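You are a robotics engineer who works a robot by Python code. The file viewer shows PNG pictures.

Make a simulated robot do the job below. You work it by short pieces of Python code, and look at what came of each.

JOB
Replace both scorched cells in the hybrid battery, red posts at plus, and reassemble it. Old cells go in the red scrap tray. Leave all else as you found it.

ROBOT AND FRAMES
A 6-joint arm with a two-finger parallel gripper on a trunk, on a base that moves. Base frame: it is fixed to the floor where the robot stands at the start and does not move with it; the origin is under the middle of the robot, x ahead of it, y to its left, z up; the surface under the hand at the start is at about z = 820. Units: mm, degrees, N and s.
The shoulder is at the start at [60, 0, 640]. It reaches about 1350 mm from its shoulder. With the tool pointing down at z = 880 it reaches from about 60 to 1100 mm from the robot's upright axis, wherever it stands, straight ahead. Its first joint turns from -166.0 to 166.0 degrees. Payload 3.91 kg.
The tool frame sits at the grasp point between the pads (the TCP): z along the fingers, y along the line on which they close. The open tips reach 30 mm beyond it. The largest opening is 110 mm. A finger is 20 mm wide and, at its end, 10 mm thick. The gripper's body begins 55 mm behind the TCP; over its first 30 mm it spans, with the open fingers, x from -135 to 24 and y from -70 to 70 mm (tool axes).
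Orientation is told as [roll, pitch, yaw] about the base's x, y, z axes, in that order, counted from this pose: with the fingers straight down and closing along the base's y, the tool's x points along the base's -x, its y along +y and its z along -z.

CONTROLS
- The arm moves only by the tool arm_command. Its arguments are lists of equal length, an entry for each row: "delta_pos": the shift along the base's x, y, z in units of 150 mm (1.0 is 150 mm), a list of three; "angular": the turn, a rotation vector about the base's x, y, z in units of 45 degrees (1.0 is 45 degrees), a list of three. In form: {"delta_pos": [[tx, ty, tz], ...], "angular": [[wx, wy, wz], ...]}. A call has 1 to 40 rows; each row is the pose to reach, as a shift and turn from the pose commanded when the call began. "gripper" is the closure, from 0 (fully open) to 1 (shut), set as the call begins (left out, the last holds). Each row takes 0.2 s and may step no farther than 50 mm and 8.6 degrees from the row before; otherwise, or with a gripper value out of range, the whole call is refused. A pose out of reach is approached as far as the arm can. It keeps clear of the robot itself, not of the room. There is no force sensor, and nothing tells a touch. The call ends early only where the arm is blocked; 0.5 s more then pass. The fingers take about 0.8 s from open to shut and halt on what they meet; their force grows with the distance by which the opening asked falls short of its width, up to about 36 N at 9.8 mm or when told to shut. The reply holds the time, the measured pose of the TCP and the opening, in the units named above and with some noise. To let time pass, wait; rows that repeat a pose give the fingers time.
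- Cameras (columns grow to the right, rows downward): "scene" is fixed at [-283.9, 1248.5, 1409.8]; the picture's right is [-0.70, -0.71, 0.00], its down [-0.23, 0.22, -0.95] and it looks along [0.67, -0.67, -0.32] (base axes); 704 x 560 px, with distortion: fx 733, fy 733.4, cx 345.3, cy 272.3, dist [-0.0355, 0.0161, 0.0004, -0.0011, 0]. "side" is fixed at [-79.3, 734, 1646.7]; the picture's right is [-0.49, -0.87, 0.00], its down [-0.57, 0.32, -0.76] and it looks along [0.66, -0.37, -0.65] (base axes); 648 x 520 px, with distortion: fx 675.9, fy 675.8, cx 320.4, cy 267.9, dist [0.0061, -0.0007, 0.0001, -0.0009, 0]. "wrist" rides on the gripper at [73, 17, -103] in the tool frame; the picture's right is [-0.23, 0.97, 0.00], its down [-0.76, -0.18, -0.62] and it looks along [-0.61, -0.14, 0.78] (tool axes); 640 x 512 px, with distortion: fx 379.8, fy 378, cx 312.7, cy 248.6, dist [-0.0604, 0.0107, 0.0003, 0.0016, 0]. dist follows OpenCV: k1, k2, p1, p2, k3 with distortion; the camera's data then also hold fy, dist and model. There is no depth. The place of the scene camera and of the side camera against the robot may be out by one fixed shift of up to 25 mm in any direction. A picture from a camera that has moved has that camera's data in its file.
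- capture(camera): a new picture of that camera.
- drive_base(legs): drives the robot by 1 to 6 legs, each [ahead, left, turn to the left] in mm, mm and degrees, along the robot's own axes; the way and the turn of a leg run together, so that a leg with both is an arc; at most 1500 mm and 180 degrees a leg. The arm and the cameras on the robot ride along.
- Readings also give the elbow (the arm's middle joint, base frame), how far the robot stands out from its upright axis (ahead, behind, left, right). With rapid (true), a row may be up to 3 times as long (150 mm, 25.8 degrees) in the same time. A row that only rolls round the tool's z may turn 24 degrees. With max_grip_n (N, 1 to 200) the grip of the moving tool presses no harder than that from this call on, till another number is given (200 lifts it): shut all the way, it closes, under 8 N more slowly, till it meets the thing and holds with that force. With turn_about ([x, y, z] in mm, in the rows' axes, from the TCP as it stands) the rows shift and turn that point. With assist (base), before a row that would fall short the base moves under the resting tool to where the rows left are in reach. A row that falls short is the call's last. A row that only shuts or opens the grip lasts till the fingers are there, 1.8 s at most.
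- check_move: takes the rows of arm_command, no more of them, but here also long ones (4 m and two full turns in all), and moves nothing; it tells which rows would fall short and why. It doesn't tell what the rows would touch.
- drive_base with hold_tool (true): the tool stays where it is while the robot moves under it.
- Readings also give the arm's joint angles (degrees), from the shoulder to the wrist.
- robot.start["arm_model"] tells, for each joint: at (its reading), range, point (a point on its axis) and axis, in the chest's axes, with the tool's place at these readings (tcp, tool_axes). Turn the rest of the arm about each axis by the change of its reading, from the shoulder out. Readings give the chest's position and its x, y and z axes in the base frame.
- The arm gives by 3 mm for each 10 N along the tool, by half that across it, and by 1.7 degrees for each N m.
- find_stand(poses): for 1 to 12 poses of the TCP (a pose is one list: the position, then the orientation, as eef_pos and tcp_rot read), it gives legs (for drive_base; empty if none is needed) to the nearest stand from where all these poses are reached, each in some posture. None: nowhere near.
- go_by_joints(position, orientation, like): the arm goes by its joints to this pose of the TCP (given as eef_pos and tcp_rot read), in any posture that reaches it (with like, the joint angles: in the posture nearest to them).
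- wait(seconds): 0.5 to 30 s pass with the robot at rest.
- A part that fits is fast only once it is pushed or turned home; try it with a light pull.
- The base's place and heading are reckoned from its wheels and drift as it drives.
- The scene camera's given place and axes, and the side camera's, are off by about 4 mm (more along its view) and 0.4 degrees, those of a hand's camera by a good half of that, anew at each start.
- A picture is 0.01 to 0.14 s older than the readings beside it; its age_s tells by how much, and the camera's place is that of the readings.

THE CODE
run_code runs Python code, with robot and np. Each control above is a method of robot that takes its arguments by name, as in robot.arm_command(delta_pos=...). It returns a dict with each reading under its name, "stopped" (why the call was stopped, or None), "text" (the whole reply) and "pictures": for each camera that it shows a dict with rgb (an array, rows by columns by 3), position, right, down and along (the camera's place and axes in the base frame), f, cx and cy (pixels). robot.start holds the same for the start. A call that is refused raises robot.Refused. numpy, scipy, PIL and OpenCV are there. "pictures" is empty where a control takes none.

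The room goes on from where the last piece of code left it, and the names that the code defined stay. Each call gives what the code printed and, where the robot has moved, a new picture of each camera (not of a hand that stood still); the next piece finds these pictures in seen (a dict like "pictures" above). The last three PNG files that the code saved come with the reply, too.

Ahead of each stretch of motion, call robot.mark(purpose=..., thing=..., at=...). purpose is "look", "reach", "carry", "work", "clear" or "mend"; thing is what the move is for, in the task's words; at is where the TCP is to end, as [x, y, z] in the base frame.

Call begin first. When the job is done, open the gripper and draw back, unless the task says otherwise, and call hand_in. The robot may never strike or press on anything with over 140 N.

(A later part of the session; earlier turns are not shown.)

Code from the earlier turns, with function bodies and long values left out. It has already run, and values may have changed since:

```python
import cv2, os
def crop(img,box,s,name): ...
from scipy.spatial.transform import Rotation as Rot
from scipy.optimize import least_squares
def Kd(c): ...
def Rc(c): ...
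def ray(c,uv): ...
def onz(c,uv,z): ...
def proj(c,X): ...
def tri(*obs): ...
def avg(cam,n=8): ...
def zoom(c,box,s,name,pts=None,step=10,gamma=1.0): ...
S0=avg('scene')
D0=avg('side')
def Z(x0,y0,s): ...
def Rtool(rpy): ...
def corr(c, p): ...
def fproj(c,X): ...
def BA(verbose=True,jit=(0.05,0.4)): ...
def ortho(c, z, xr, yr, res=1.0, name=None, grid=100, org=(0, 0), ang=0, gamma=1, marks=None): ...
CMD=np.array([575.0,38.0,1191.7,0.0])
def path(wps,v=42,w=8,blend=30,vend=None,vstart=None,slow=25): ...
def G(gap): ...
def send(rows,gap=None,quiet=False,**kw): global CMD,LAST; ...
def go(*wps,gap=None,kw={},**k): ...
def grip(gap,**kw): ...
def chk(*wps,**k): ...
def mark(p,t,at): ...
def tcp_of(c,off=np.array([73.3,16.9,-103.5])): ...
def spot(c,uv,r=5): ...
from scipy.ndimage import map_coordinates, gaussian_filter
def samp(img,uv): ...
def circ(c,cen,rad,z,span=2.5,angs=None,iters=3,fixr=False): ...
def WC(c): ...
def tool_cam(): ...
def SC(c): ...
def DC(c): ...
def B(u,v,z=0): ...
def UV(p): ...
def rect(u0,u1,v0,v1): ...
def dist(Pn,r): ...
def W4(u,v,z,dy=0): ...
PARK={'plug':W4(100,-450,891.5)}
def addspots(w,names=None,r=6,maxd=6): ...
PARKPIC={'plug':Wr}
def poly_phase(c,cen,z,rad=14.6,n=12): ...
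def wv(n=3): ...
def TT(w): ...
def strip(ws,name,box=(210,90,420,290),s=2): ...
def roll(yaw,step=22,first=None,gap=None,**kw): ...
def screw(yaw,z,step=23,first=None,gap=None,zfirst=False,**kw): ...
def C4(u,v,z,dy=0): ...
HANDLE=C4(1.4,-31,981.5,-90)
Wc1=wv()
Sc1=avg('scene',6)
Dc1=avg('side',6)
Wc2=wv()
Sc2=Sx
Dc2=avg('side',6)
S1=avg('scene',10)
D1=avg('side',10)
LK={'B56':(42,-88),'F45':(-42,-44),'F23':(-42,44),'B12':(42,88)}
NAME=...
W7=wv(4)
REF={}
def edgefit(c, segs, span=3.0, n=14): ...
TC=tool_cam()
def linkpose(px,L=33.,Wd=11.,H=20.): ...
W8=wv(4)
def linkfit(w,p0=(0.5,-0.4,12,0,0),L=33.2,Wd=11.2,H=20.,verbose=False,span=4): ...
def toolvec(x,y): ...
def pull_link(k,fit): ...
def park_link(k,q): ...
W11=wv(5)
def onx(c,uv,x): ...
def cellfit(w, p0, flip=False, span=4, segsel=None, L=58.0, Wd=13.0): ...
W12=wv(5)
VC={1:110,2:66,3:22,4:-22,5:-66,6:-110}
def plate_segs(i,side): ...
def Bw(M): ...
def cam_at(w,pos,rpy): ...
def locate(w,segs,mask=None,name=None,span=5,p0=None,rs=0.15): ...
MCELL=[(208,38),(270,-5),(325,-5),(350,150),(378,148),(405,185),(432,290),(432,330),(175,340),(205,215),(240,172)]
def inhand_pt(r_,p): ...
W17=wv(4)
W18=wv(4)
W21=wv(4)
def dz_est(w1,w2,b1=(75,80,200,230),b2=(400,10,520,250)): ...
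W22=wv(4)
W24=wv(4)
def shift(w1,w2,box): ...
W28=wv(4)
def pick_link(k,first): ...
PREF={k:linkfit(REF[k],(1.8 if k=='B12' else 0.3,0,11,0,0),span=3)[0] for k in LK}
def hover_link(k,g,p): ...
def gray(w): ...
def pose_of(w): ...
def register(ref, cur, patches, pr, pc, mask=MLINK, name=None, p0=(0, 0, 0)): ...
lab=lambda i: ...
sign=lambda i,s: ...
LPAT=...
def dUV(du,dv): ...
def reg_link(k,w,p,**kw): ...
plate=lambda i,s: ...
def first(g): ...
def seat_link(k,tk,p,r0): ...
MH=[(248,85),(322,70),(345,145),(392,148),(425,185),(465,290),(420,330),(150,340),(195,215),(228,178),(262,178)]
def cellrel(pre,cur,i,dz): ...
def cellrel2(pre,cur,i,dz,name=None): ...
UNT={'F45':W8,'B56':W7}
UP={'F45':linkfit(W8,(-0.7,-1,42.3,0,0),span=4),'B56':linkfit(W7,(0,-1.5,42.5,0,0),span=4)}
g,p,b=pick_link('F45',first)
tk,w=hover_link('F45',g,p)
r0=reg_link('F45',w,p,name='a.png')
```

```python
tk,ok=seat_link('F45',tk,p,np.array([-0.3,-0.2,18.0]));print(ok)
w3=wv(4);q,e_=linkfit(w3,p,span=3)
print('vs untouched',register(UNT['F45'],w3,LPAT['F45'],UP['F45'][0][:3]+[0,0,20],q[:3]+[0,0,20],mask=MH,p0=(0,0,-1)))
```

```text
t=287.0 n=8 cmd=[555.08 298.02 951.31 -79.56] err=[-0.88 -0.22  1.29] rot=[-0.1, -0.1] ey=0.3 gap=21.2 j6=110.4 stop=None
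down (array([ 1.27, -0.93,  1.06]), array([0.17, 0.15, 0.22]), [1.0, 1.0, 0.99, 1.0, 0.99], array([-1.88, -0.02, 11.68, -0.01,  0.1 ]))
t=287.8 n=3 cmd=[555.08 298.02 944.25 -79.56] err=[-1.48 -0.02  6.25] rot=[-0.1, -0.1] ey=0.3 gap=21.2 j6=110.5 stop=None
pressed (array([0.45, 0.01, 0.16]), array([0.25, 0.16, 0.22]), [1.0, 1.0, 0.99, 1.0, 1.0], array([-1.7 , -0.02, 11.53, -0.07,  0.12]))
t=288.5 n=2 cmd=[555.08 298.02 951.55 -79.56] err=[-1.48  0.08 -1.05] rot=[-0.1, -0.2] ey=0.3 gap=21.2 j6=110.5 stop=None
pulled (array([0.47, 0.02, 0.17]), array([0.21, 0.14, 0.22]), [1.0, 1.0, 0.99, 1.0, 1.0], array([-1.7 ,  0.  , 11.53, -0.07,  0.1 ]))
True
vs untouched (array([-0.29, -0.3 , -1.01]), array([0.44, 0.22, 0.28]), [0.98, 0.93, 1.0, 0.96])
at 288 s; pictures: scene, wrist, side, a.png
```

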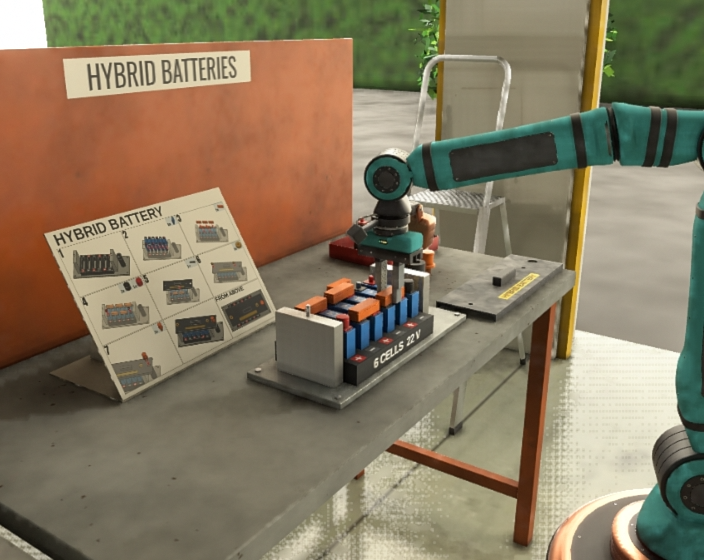

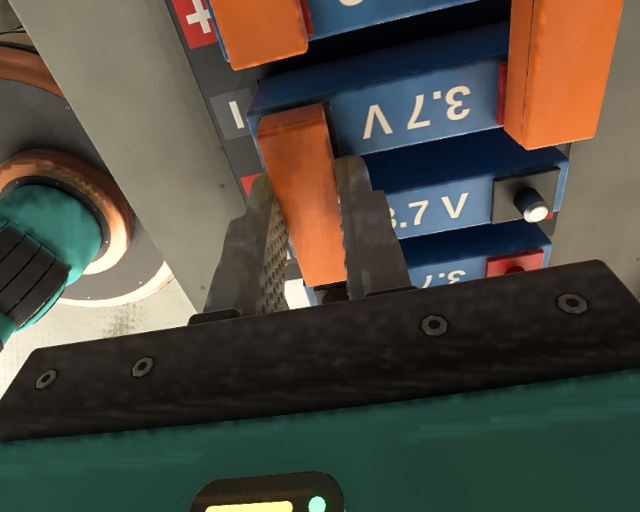

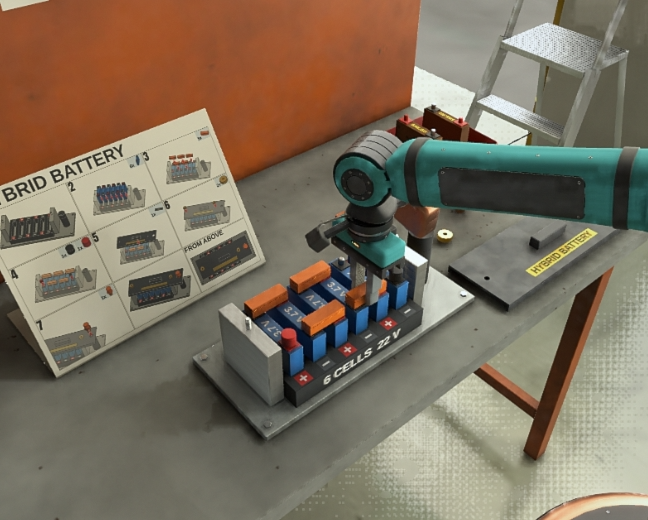

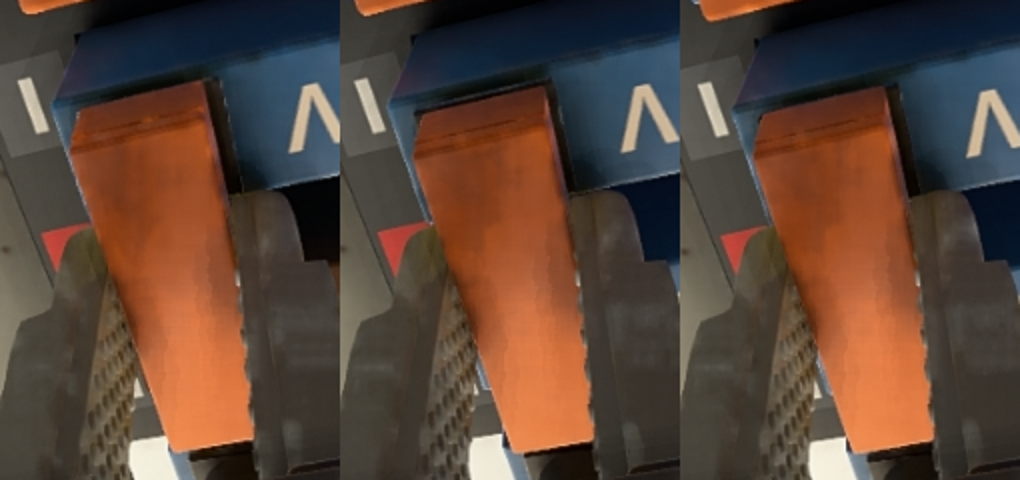

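```python
mark('clear',NAME['F45'],tk+[0,0,60,0])
grip(38)
g,p,b=pick_link('B56',first)
assert abs(p[0])<4 and abs(p[3])<1
tk,w=hover_link('B56',g,p)
r0=reg_link('B56',w,p,name='a.png');print(r0)
print('vs untouched',register(UNT['B56'],w,LPAT['B56'],UP['B56'][0][:3]+[0,0,20],r0[3][:3]+[0,0,20],mask=MH))
```

```text
t=289.2 n=1 cmd=[555.08 298.02 951.55 -79.56] err=[-1.68 -0.52 -1.45] rot=[-0.2, -0.2] ey=0.3 gap=38.1 j6=110.4 stop=None
t=293.0 n=17 cmd=[853.9  137.43 849.   -79.56] err=[-1.1  -1.53  0.8 ] rot=[-0.1, -0.2] ey=0.3 gap=38.5 j6=89.1 stop=None
t=293.6 n=1 cmd=[853.9  137.43 849.   -79.56] err=[-1.3  -1.43  0.8 ] rot=[-0.1, -0.2] ey=0.2 gap=21.2 j6=89.2 stop=None
B56 parked [ 0.52 -0.32 27.47  0.03  0.47] in hand [ 0.24  0.03 11.74  0.11 -0.22] 0.02
t=297.0 n=14 cmd=[645.87 268.86 968.7  -79.56] err=[-2.47  0.04  1.2 ] rot=[-0.1, -0.1] ey=0.3 gap=21.2 j6=104.1 stop=None
in hand (array([ 0.27,  0.04, 11.36,  0.85, -0.07]), 0.05) cmd [ 43.24 -86.95 968.7 ]
(array([-1.12, -0.47, 19.  ]), array([0.18, 0.13, 0.34]), [1.0, 0.99, 1.0, 0.99, 0.99], array([ 0.27,  0.04, 11.36,  0.85, -0.07]))
vs untouched (array([-0.94, -0.62, 18.74]), array([0.12, 0.21, 0.33]), [0.99, 1.0, 1.0, 0.98])
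at 297 s; pictures: scene, wrist, side, a.png
```

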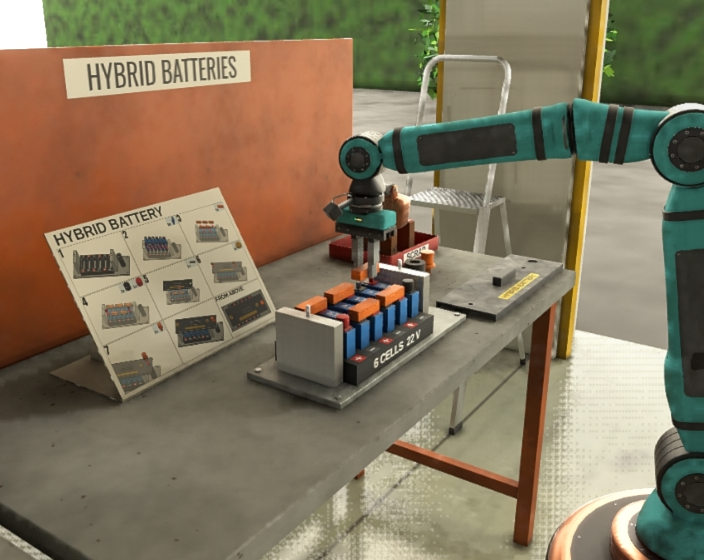

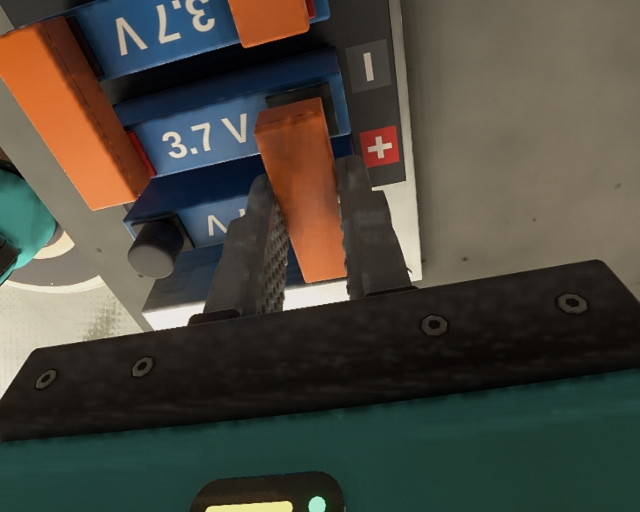

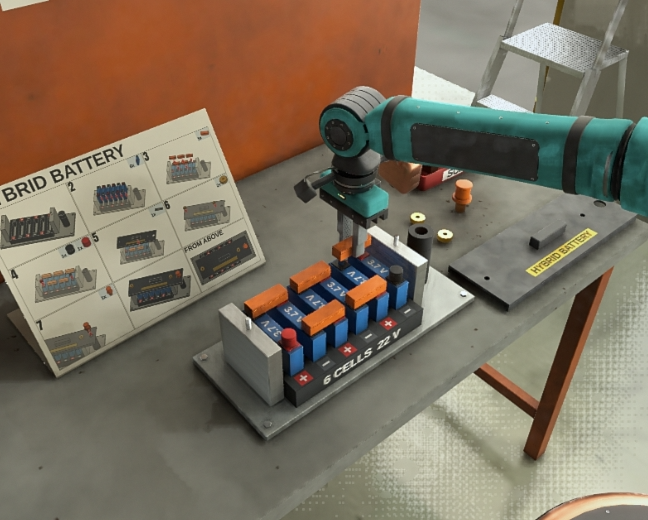

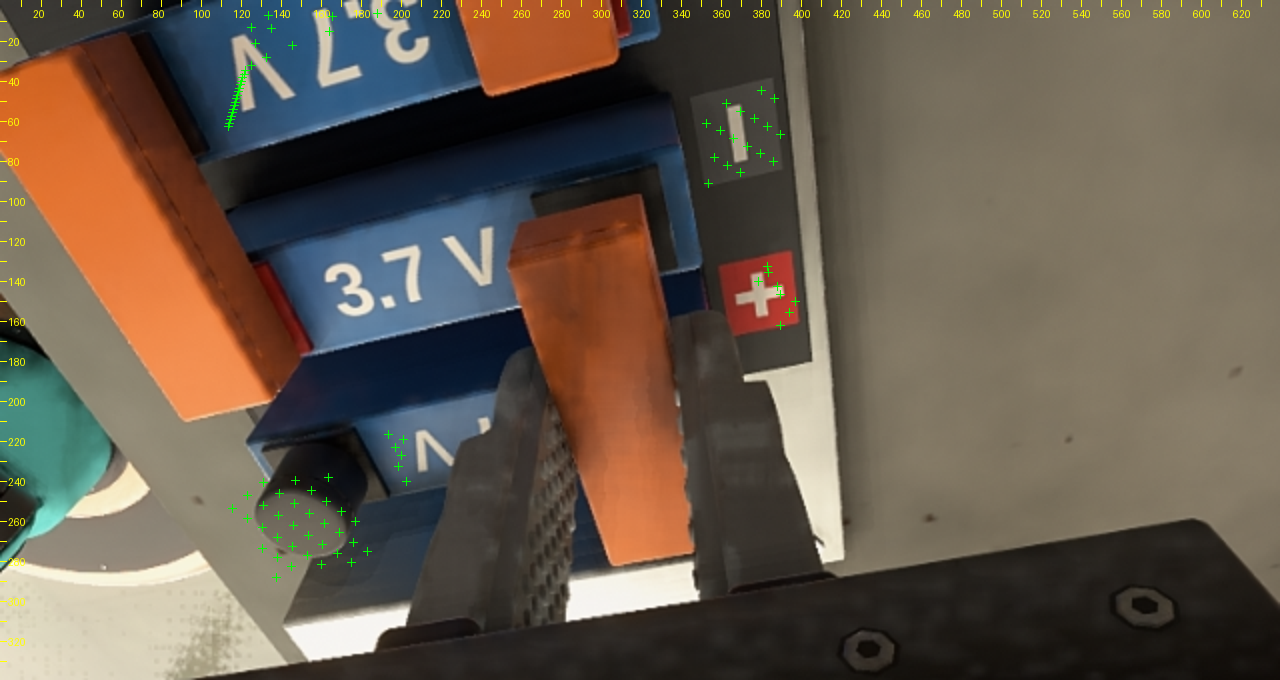

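```python
tk,ok=seat_link('B56',tk,p,np.array([-0.7,-0.8,18.8]));print(ok)
w3=wv(4);q,e_=linkfit(w3,p,span=3)
print('vs untouched',register(UNT['B56'],w3,LPAT['B56'],UP['B56'][0][:3]+[0,0,20],q[:3]+[0,0,20],mask=MH,p0=(0,0,-1)))
```

```text
t=299.2 n=8 cmd=[646.25 269.5  950.9  -79.56] err=[-1.15  0.3   0.  ] rot=[-0.2, -0.1] ey=0.3 gap=21.2 j6=104.1 stop=None
down (array([0.73, 0.18, 1.4 ]), array([0.04, 0.18, 0.2 ]), [1.0, 1.0, 1.0, 1.0, 1.0], array([ 0.3 ,  0.02, 11.63,  0.2 , -0.09]))
t=300.0 n=3 cmd=[646.25 269.5  943.49 -79.56] err=[-1.55 -0.5   6.51] rot=[0.0, -0.4] ey=0.3 gap=21.2 j6=104.2 stop=None
pressed (array([-0.27, -0.21,  0.43]), array([ 0.22, -0.04,  0.23]), [1.0, 1.0, 1.0, 1.0, 1.0], array([ 0.3 ,  0.02, 11.32,  0.72, -0.01]))
t=300.6 n=2 cmd=[646.25 269.5  950.79 -79.56] err=[-1.55 -0.5  -0.79] rot=[0.0, -0.4] ey=0.3 gap=21.2 j6=104.2 stop=None
pulled (array([-0.29, -0.21,  0.33]), array([ 0.16, -0.06,  0.24]), [1.0, 0.99, 1.0, 1.0, 1.0], array([ 0.3 , -0.  , 11.43,  0.53, -0.03]))
True
vs untouched (array([-0.05, -0.35,  0.03]), array([ 0.14, -0.09,  0.34]), [1.0, 1.0, 0.98])
at 301 s; pictures: scene, wrist, side, a.png
```

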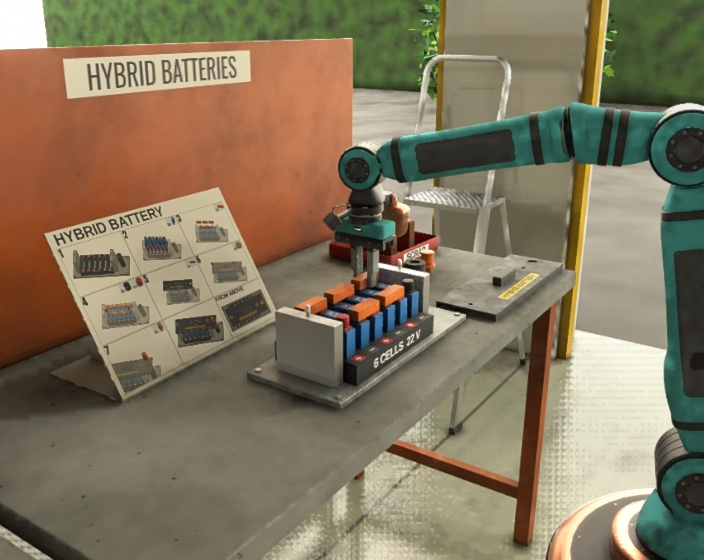

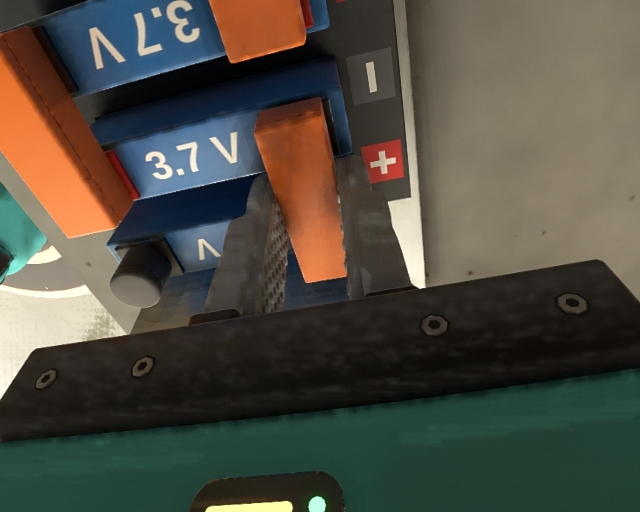

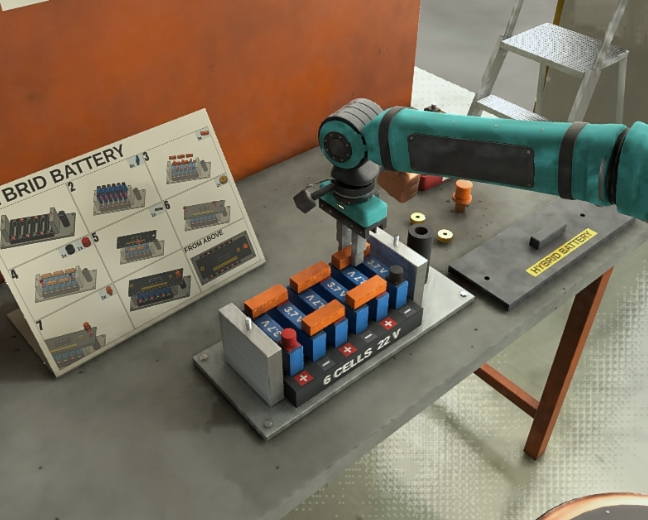

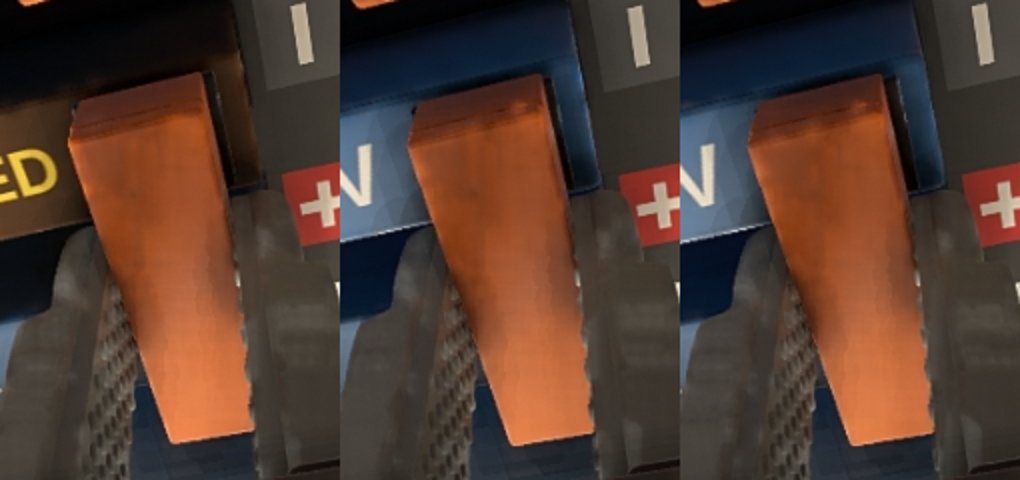

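```python
mark('clear',NAME['B56'],tk+[0,0,60,0])
grip(40)
gc=PARK['cover'].copy();gc[2]+=2.0
mark('reach','cover',gc)
up=CMD.copy();up[2]=1018
go(up,gc+[0,0,140,0],gc,blend=[35,70],vstart=10,slow=14,vend=9)
a=wv(4);print(shift(PARKPIC['cover'],a,(90,0,230,150)),shift(Wc1,a,(90,0,230,150)))
S2_=avg('scene',10);D2_=avg('side',10)
zoom(D2_,(215,215,440,400),6,'a.png');zoom(S2_,(270,250,440,370),7,'b.png')
for k,(u,v) in {**LK,'B34':(42,0)}.items():
    out=[]
    for c0,c1,f_ in((S1,S2_,SC),(D1,D2_,DC)):
        q=fproj(f_(c0),B(u,v,937))[0];out.append(np.round(shift(c0,c1,(int(q[0])-14,int(q[1])-9,int(q[0])+14,int(q[1])+6))[0],2))
    print(k,out)
```

```text
t=301.1 n=1 cmd=[646.25 269.5  950.79 -79.56] err=[-2.35 -0.5   1.31] rot=[0.0, -0.4] ey=0.2 gap=40.1 j6=104.2 stop=None
t=306.1 n=19 cmd=[ 593.8  -147.88  869.22  -79.56] err=[-1.1  -0.72  0.78] rot=[-0.2, 0.1] ey=0.3 gap=40.1 j6=63.7 stop=None
(array([ 4.49, -2.07]), 0.986) (array([2.24, 0.35]), 0.965)
B56 [array([-0.2 , -0.02]), array([-0.56,  0.28])]
F45 [array([-0.06, -0.23]), array([-2.16,  1.07])]
F23 [array([ 0.04, -0.06]), array([-0.06,  0.12])]
B12 [array([ 0.09, -0.19]), array([-0.35,  0.21])]
B34 [array([ 0.18, -0.24]), array([ 0.2 , -0.11])]
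at 306 s; pictures: scene, wrist, side, a.png, b.png
```

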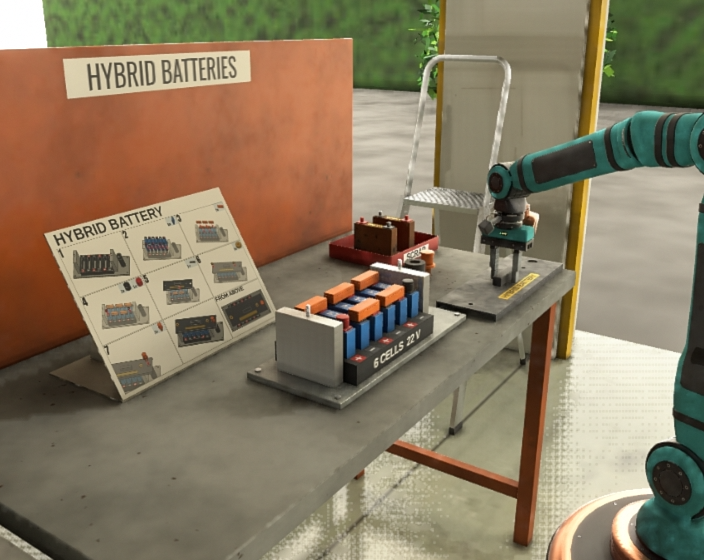

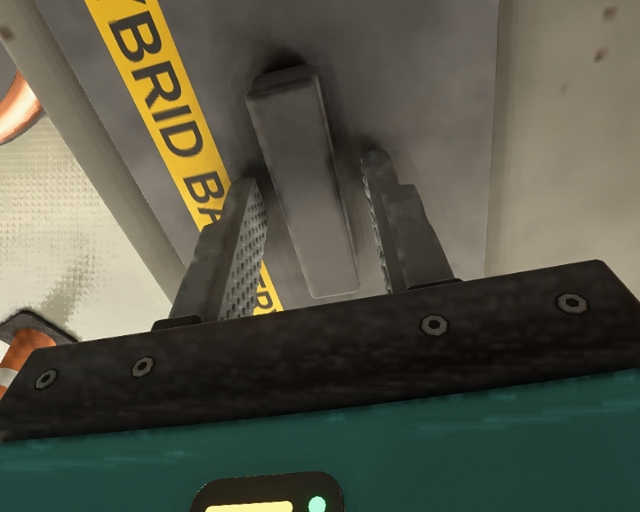

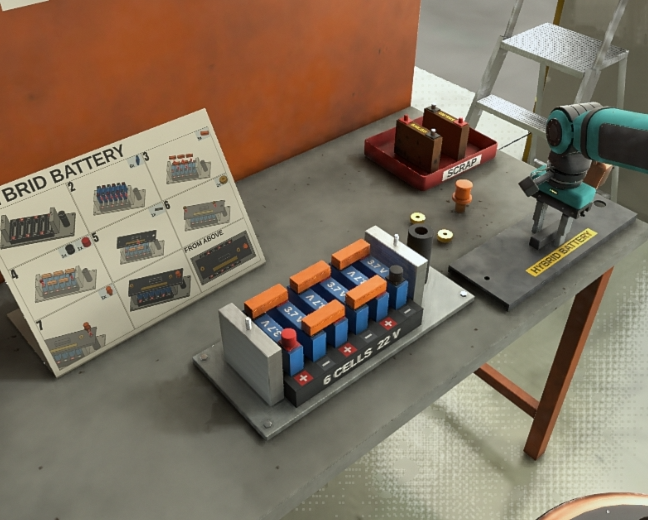

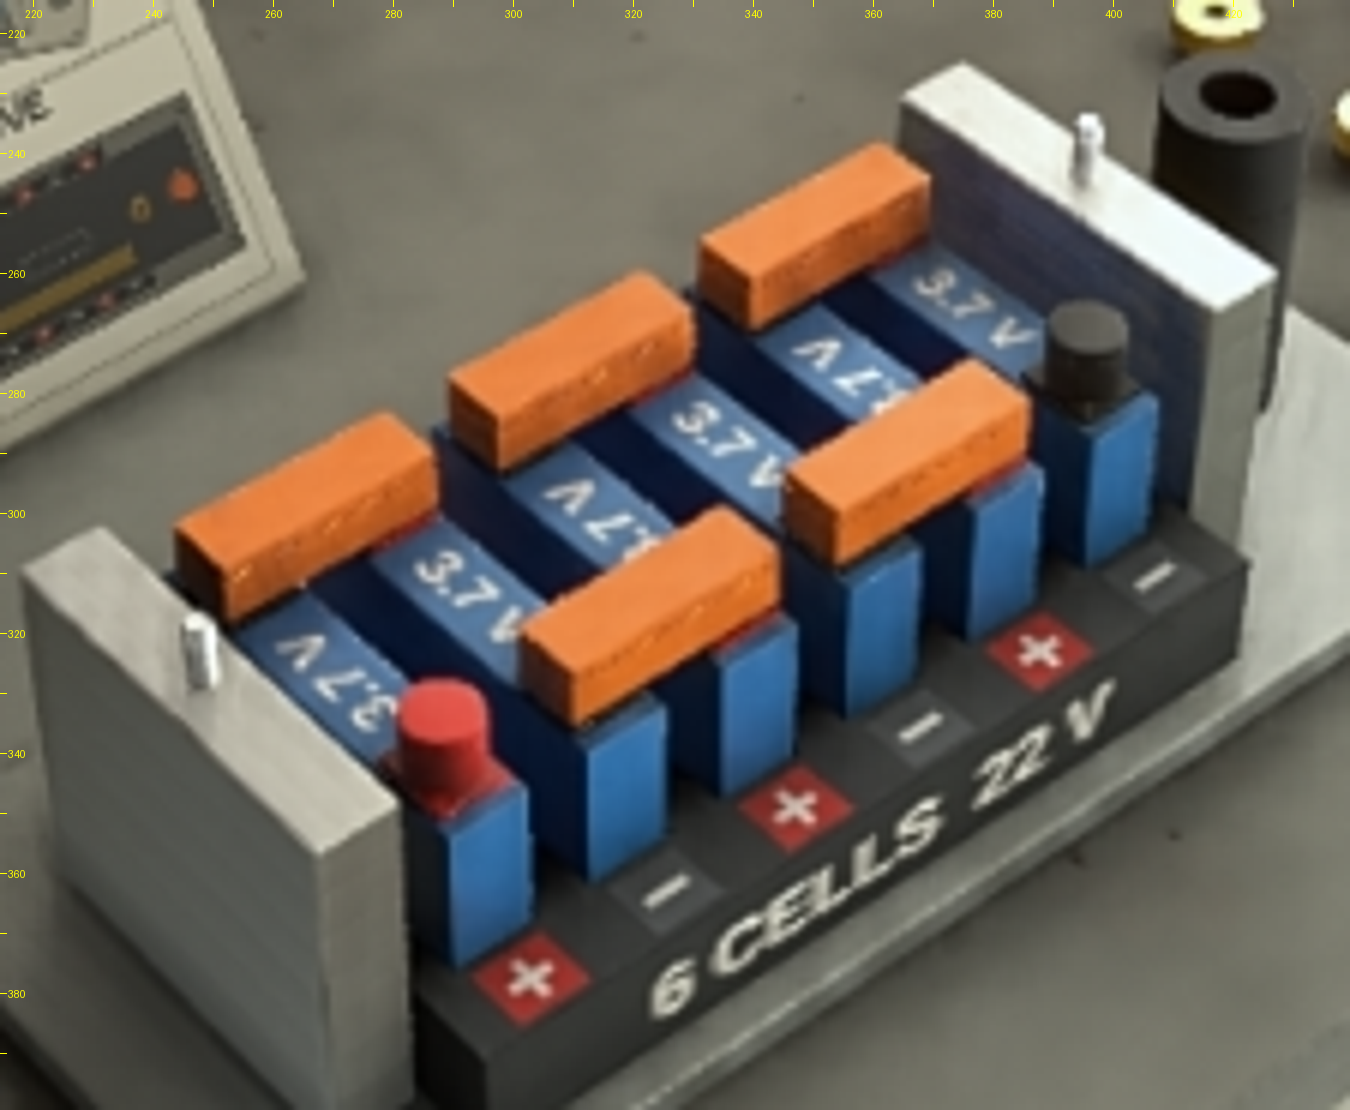

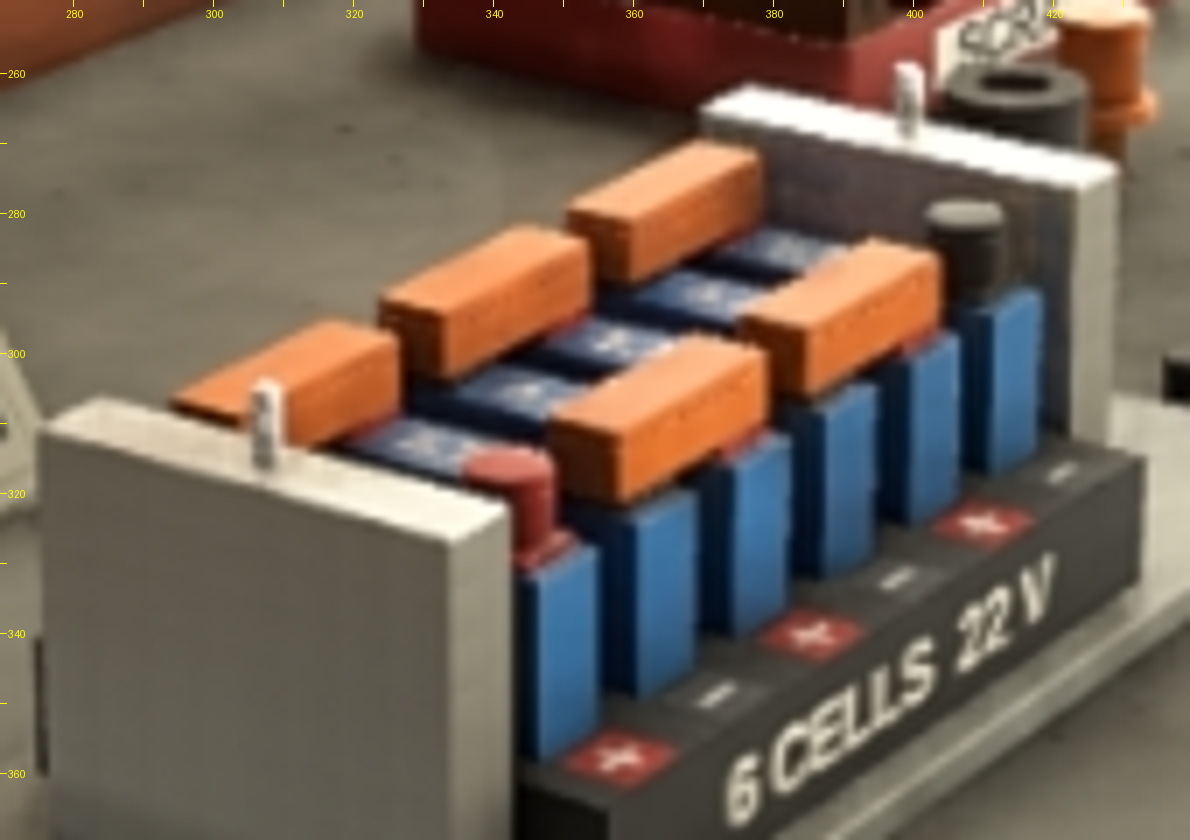

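```python
grip(0);b=wv(4);print(shift(Wc1,b,(90,0,230,150)),shift(Wc1,b,(240,50,330,130)))
def inhand_cover(w):
    # rigid offset (tool x,y,z, yaw, pitch) of the cover against Wc1
    pts=[]
    for x0,x1,y0,y1,z in[(-5,62,-55,-30,33.5),(25,52,-15,15,12.5)]:
        X,Y=np.meshgrid(np.arange(x0,x1,.5),np.arange(y0,y1,.5));Pn=np.c_[X.ravel(),Y.ravel(),np.full(X.size,z)];uv=fproj(TC,Pn)
        ok=(uv[:,1]>6)&np.array([cv2.pointPolygonTest(np.array([(245,170),(275,170),(275,340),(180,340),(220,212)],np.float32),(float(a_),float(b_)),True)<-5 for a_,b_ in uv]);pts.append(Pn[ok])
    nz=lambda a:(a-a.mean())/(a.std()+1e-6);g0,g1=gray(Wc1),gray(w)
    As=[nz(map_coordinates(g0,fproj(TC,X)[:,::-1].T,order=1)) for X in pts]
    def f(q):
        R=Rot.from_euler('zy',q[3:5],degrees=True).as_matrix()
        return np.r_[np.concatenate([(nz(map_coordinates(g1,fproj(TC,X@R.T+q[:3])[:,::-1].T,order=1,mode='nearest'))-A)/np.sqrt(len(A))*wt for X,A,wt in zip(pts,As,(10,3))]),q[4]*.5]
    return least_squares(f,np.zeros(5),jac=lambda q:np.array([(f(q+d)-f(q-d))/(2*d.sum()) for d in np.diag([.1,.1,.1,.05,.05])]).T).x
ih=inhand_cover(b);print(ih,inhand_cover(Wc2))
tc=HANDLE-toolvec(ih[0],ih[1]);tc[2]+=ih[2];tc[3]+=ih[3]
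mark('carry','cover',tc)
up=gc.copy();up[2]=1035;top=tc.copy();top[2]=1035
go(up,top,tc+[0,0,27,0],v=36,blend=[45,22],vstart=8,slow=8,vend=7)
w=wv(5);print(inhand_cover(w))
def reg_fixed(cur,ref,patches,p0):
    nz=lambda a:(a-a.mean())/(a.std()+1e-6);items=[]
    for (c1,c0,f_),pl in zip(((cur[0],ref[0],SC),(cur[1],ref[1],DC)),patches):
        cam=f_(c0);g0,g1=gray(c0),gray(c1)
        for u0,u1,v0,v1,z in pl:
            U,V=np.meshgrid(np.arange(u0,u1,1.),np.arange(v0,v1,1.));X=np.c_[U.ravel(),V.ravel(),np.full(U.size,z)]
            items.append((cam,g1,X,nz(map_coordinates(g0,fproj(cam,Bw(X))[:,::-1].T,order=3))))
    def one(it,q):
        cam,g1,X,A=it;R=Rot.from_euler('zx',q[3:5],degrees=True).as_matrix();c0=np.array([0,0,947.5])
        return nz(map_coordinates(g1,fproj(cam,Bw((X-c0)@R.T+c0+q[:3]))[:,::-1].T,order=3,mode='nearest'))
    def f(q): return np.r_[np.concatenate([(one(it,q)-it[3])/np.sqrt(len(it[3]))*10 for it in items]),q[4]*.3]
    q=least_squares(f,np.array(p0,float),jac=lambda q:np.array([(f(q+d)-f(q-d))/(2*d.sum()) for d in np.diag([.2,.2,.2,.05,.05])]).T).x
    return q,[round(float((one(it,q)*it[3]).mean()),2) for it in items]
Sx=avg('scene',8);Dx=avg('side',8)
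CP=[(-57,-28,20,85,947.5),(-57,-28,-125,-60,947.5),(-16,16,-228,-196,947.5)]
CPAT=[CP,CP[:2]+[(-16,16,-228,-196,947.5)]]
print('removal +50',reg_fixed((Sc2,Dc2),(Sc1,Dc1),CPAT,(0,0,50,0,0)))
print('now',reg_fixed((Sx,Dx),(Sc1,Dc1),CPAT,(0,0,27,0,0)))
zoom(Sx,(250,215,470,345),5,'a.png',fproj(SC(Sx),[B(0,150,974.5),B(0,-150,974.5)]));zoom(Dx,(195,180,480,370),4,'b.png',fproj(DC(Dx),[B(0,150,974.5),B(0,-150,974.5)]))
```

```text
t=306.6 n=1 cmd=[ 593.8  -147.88  869.22  -79.56] err=[-1.1  -0.52  0.68] rot=[-0.2, 0.1] ey=0.3 gap=21.7 j6=63.7 stop=None
(array([1.66, 1.36]), 0.97) (array([1.86, 3.29]), 0.957)
[-0.8   0.02 -0.2   0.42 -0.07] [ 0.02 -0.01 -0.01  0.02 -0.  ]
t=312.2 n=22 cmd=[ 595.82  318.   1007.5   -79.15] err=[-1.92 -1.5   1.1 ] rot=[-0.2, 0.0] ey=-0.2 gap=21.7 j6=110.0 stop=None
[-0.69 -0.02 -0.11  0.3  -0.25]
removal +50 (array([ 2.45, -0.67, 50.56,  0.04,  0.06]), [0.94, 0.91, 0.95, 0.97, 0.98, 0.52])
now (array([ 1.35, -1.87, 27.54, -0.19, -0.22]), [0.95, 0.96, 0.94, 0.99, 0.98, -0.05])
at 312 s; pictures: scene, wrist, side, a.png, b.png
```

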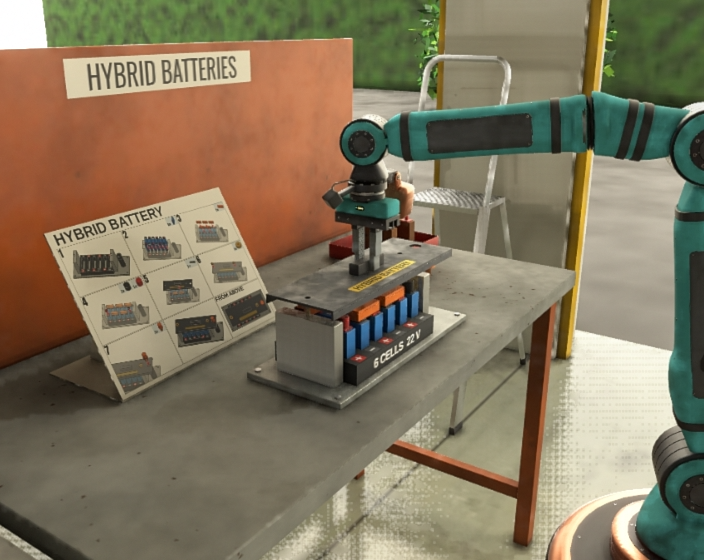

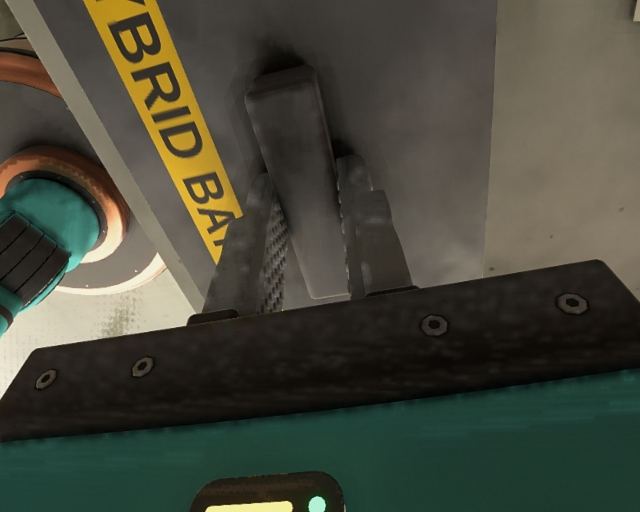

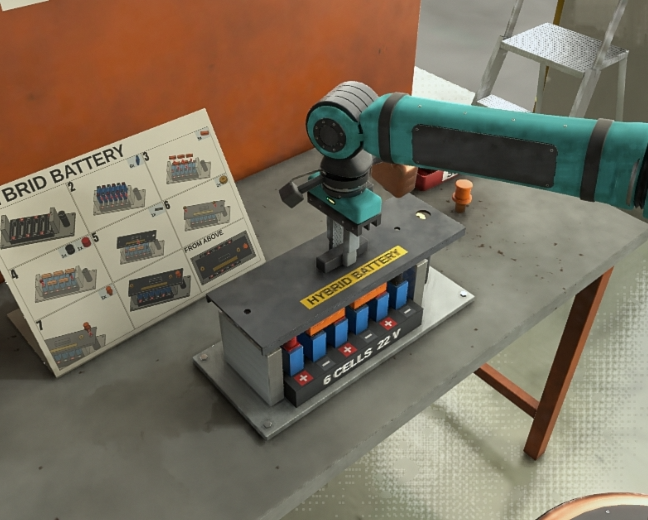

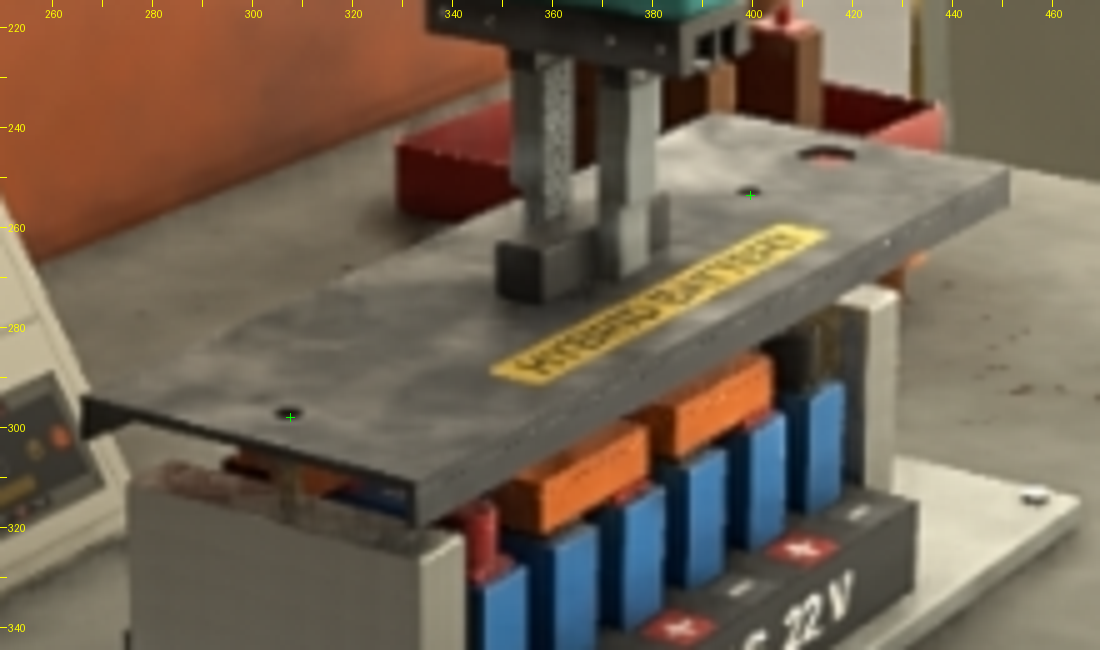

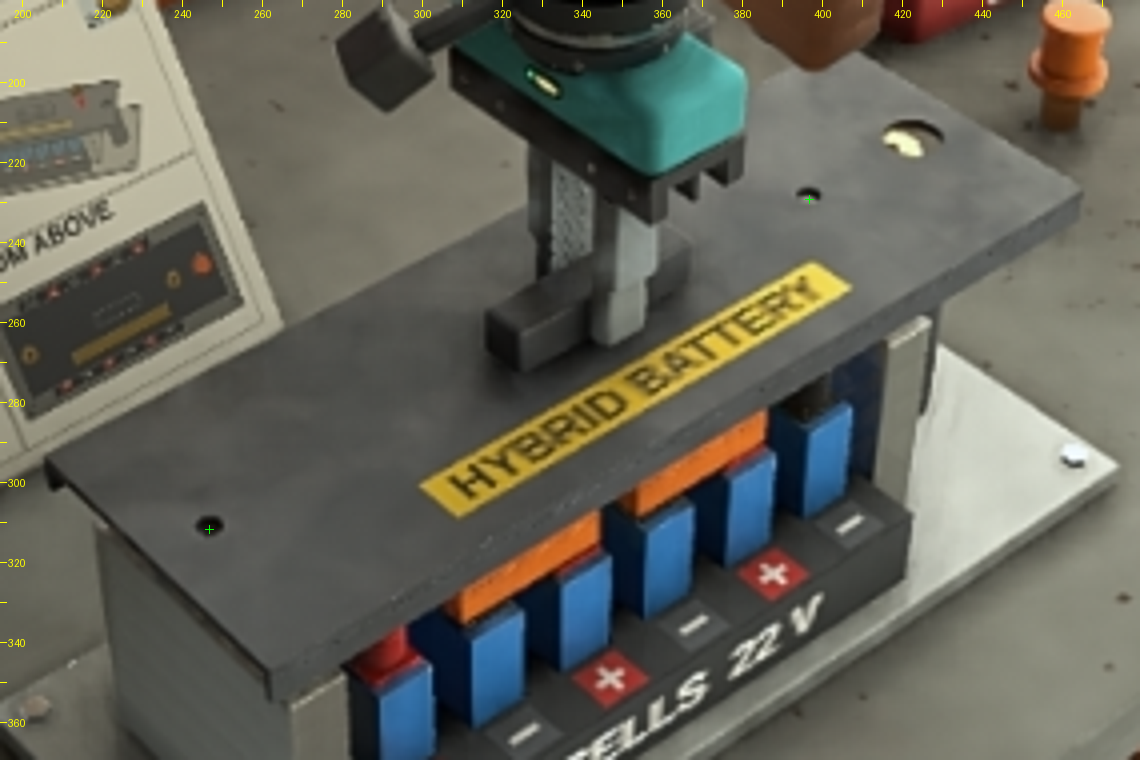

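```python
CP2=[(-57,-28,30,85,947.5),(-57,-28,-125,-70,947.5),(-57,-40,-70,30,947.5)]
print('gripped vs start',reg_fixed((Sc1,Dc1),(S0,D0),[CP2[:2],CP2[:2]],(0,0,0,0,0)))
print('now vs start',reg_fixed((Sx,Dx),(S0,D0),[CP2[:2],CP2[:2]],(0,0,27,0,0)))
print('now vs gripped',reg_fixed((Sx,Dx),(Sc1,Dc1),[CP2,CP2],(0,0,27,0,0)))
for v in(150,-150):
    a_=spot(Sx,fproj(SC(Sx),B(0,v,975))[0],4)
    X,rad,e_=circ(DC(Dx),B(0,v),5,975,2.5,angs=range(0,360,10))
    P_,e2=tri((SC(Sx),a_),(DC(Dx),fproj(DC(Dx),X)[0]));print(v,UV(X),rad,'tri',UV(P_),e2,UV(onz(SC(Sx),a_,975)))
zoom(Dx,(230,295,265,325),20,'a.png',fproj(DC(Dx),[B(0,150,975),B(0,150,963)]),step=5)
zoom(Dx,(380,213,415,243),20,'b.png',fproj(DC(Dx),[B(0,-150,975),B(0,-150,963)]),step=5)
```

```text
gripped vs start (array([ 0.13, -0.08,  0.15, -0.1 , -0.05]), [0.93, 0.94, 0.99, 0.99])
now vs start (array([ 1.03, -1.15, 28.08, -0.13, -0.08]), [0.92, 0.94, 0.99, 0.99])
now vs gripped (array([ 0.93, -1.07, 27.92, -0.02, -0.02]), [0.97, 0.97, 0.98, 0.99, 1.0, 1.0])
150 [  1.24 149.07 975.  ] 4.717017114266103 tri [  1.16 149.18 975.18] [0.1, 0.1] [  1.58 148.75 975.  ]
-150 [  -0.71 -150.63  975.  ] 3.003580428214276 tri [  -0.09 -150.17  975.51] [0.9, 0.9] [   2.06 -152.23  975.  ]
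at 312 s; pictures: a.png, b.png
```

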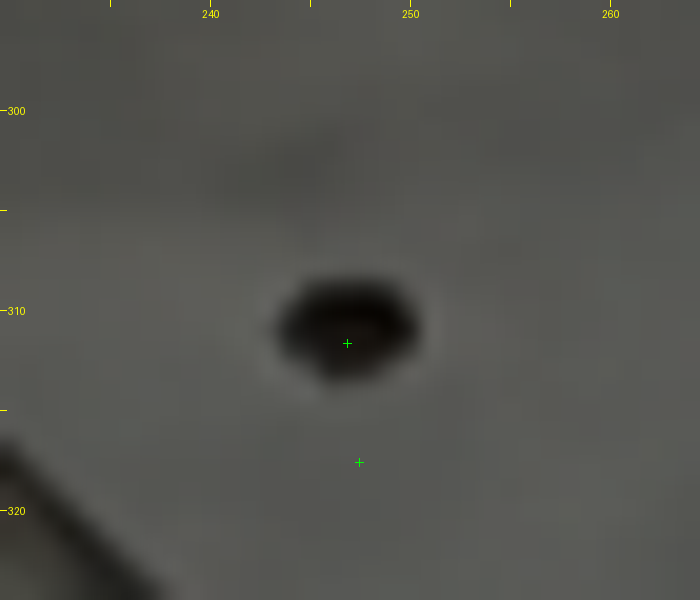

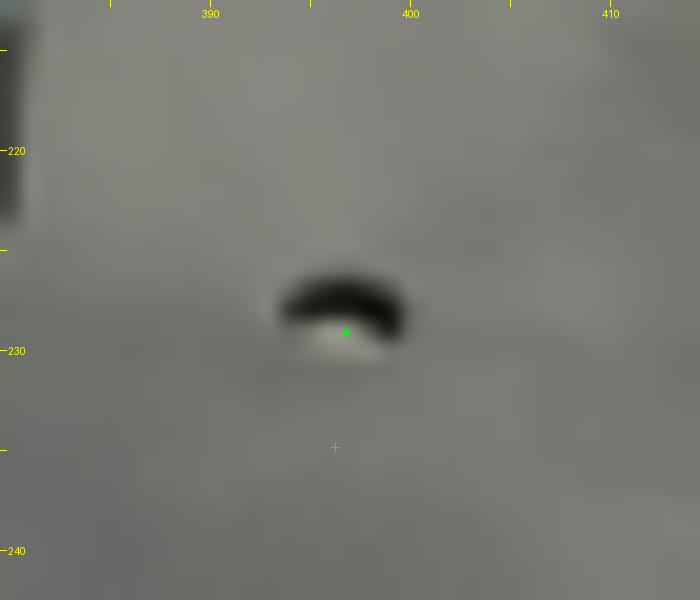

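```python
tc=tc+dUV(-0.9,1.0);tc[3]+=0.08
mark('work','cover',tc)
go(tc+[0,0,23,0],tc+[0,0,10,0],v=2.5,blend=1)
Sx=avg('scene',6);Dx=avg('side',6);q=reg_fixed((Sx,Dx),(Sc1,Dc1),[CP2,CP2],(0,0,11,0,0));print(q,inhand_cover(wv()))
if q[0][2]<13 and abs(q[0][4])<.6:
    go(tc-[0,0,3,0],v=3)
    Sx=avg('scene',6);Dx=avg('side',6);q=reg_fixed((Sx,Dx),(Sc1,Dc1),[CP2,CP2],(0,0,0,0,0));print(q,inhand_cover(wv()))
zoom(Dx,(195,180,480,370),4,'b.png')
```

```text
t=314.1 n=7 cmd=[594.76 318.82 990.5  -79.07] err=[-2.16 -0.82 -0.8 ] rot=[-0.2, 0.0] ey=-0.2 gap=21.7 j6=110.2 stop=None
(array([ 0.09,  0.97, 10.16, -0.04, -0.01]), [0.96, 0.99, 0.99, 0.99, 1.0, 1.0]) [-0.73 -0.02 -0.12  0.32 -0.2 ]
t=315.3 n=5 cmd=[594.76 318.82 977.5  -79.07] err=[-1.76 -0.22  2.6 ] rot=[-0.1, 0.0] ey=-0.2 gap=21.8 j6=110.2 stop=None
(array([ 0.29,  1.  , -0.  ,  0.02, -0.01]), [0.98, 0.98, 0.99, 1.0, 1.0, 1.0]) [-0.7  -0.02 -0.14  0.26 -0.2 ]
at 315 s; pictures: scene, wrist, side, b.png
```

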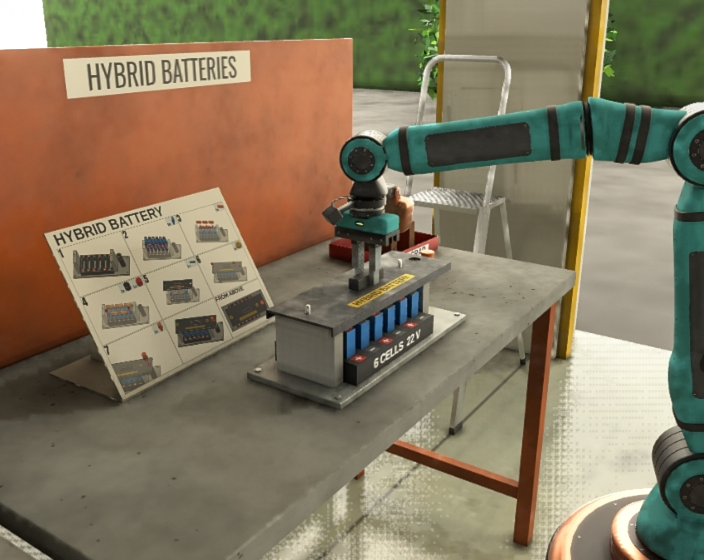

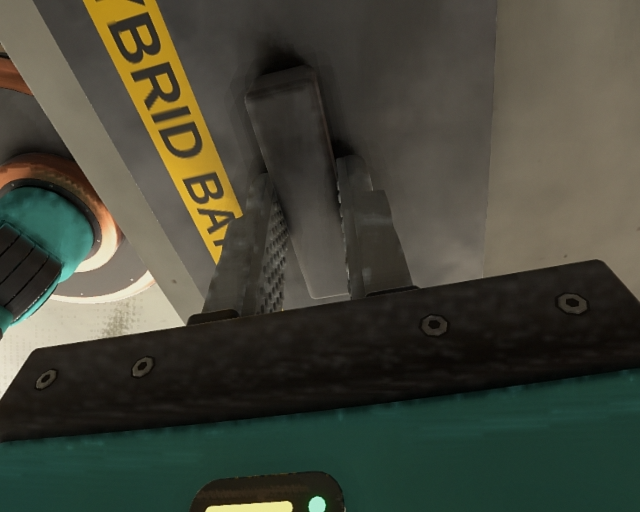

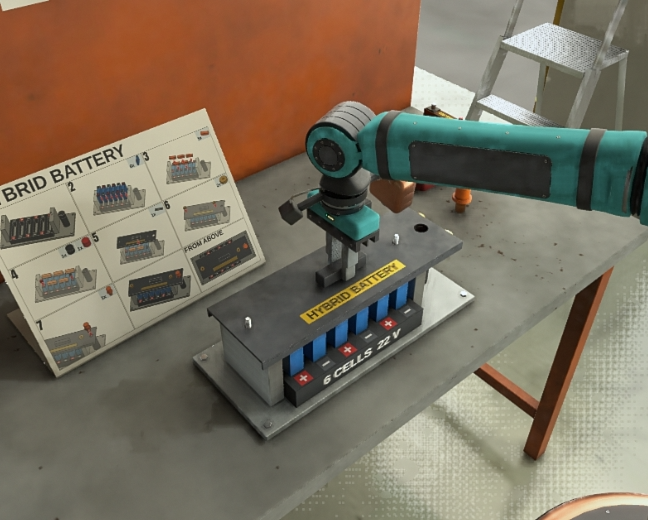

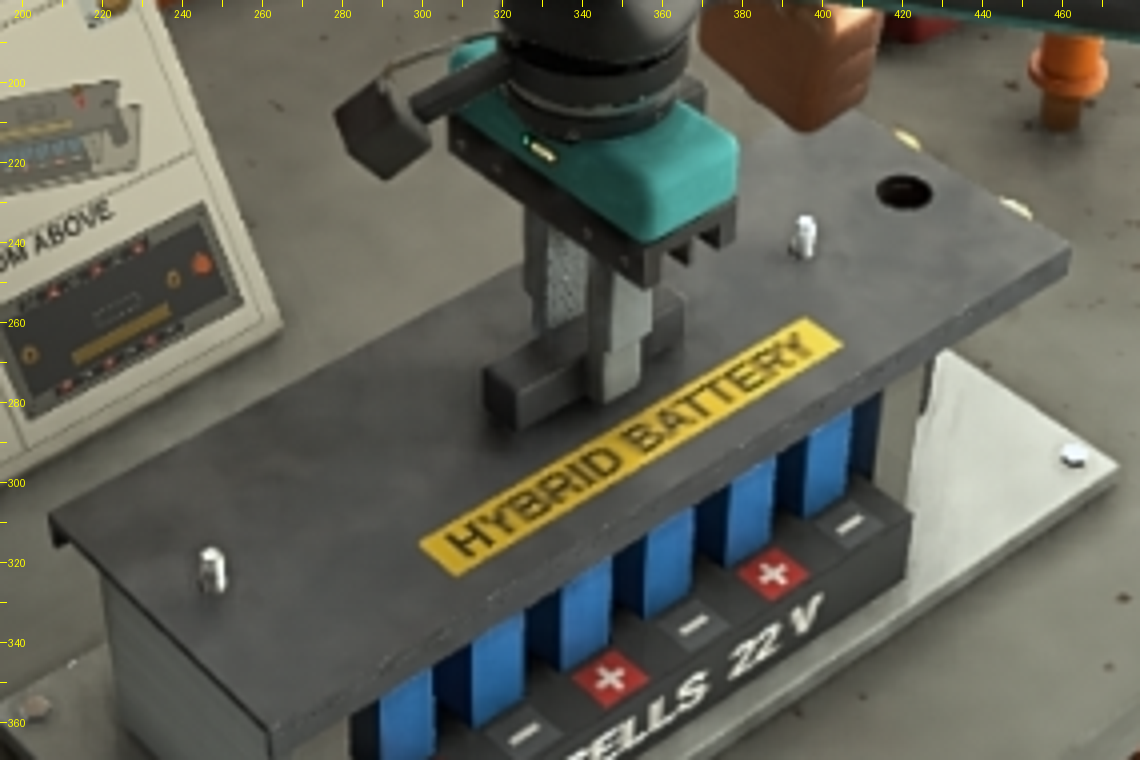

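```python
t2=tc+dUV(-0.1,-1.1);t2[2]=980.2
go(t2)
Sx=avg('scene',6);Dx=avg('side',6);print(reg_fixed((Sx,Dx),(Sc1,Dc1),[CP2,CP2],(0,0,0,0,0)))
mark('clear','cover',t2+[0,0,50,0])
grip(44)
def nutfit(w,z=18.2,c0=(0,-.5)): return circ(TT(w),c0,14.55,z,1.8,fixr=True)
print(nutfit(PARKPIC['nutL']),nutfit(PARKPIC['nutR'],18.7))
for k in('nutL','nutR'):
    X=nutfit(PARKPIC[k])[0];print(k,poly_phase(TT(PARKPIC[k]),X,X[2]))
gn=PARK['nutL'].copy();gn[2]=850.3
mark('reach','left cover nut',gn)
up=CMD.copy();up[2]=1035
go(up,gn+[0,0,180,-6],gn+[0,0,110,0],gn,blend=[35,45,20],vstart=10,slow=10,vend=9,w=8.4)
a=wv(4);print(nutfit(a))
Sx=avg('scene',6);Dx=avg('side',6);print(reg_fixed((Sx,Dx),(S0,D0),[CP2[:2],CP2[:2]],(0,0,0,0,0)))
```

```text
t=315.8 n=1 cmd=[594.86 317.72 980.2  -79.07] err=[-1.56 -1.22 -0.2 ] rot=[-0.1, 0.0] ey=-0.2 gap=21.8 j6=110.2 stop=None
(array([ 0.48, -0.23, -0.01, -0.  , -0.02]), [0.98, 0.99, 1.0, 1.0, 1.0, 1.0])
t=316.5 n=1 cmd=[594.86 317.72 980.2  -79.07] err=[-1.76 -1.02 -0.4 ] rot=[-0.2, -0.2] ey=0.3 gap=43.4 j6=109.7 stop=None
(array([ 0.07, -1.13, 18.2 ]), 14.55, 0.16947486289519098) (array([ 0.62, -0.86, 18.7 ]), 14.55, 0.23894340392148194)
nutL (np.float64(14.586404928786424), np.float64(0.2577068547429105))
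nutR (np.float64(13.775960859777948), np.float64(0.2102787139071023))
t=321.3 n=19 cmd=[704.33  13.45 850.3   10.5 ] err=[-2.03  0.15 -0.3 ] rot=[-0.2, 0.0] ey=-0.0 gap=43.4 j6=-9.1 stop=None
(array([ 0.48, -1.18, 18.2 ]), 14.55, 0.18889633878608958)
(array([ 0.53, -0.31,  0.  ,  0.04,  0.01]), [0.98, 0.97, 1.0, 0.99])
at 321 s; pictures: scene, wrist, side
```

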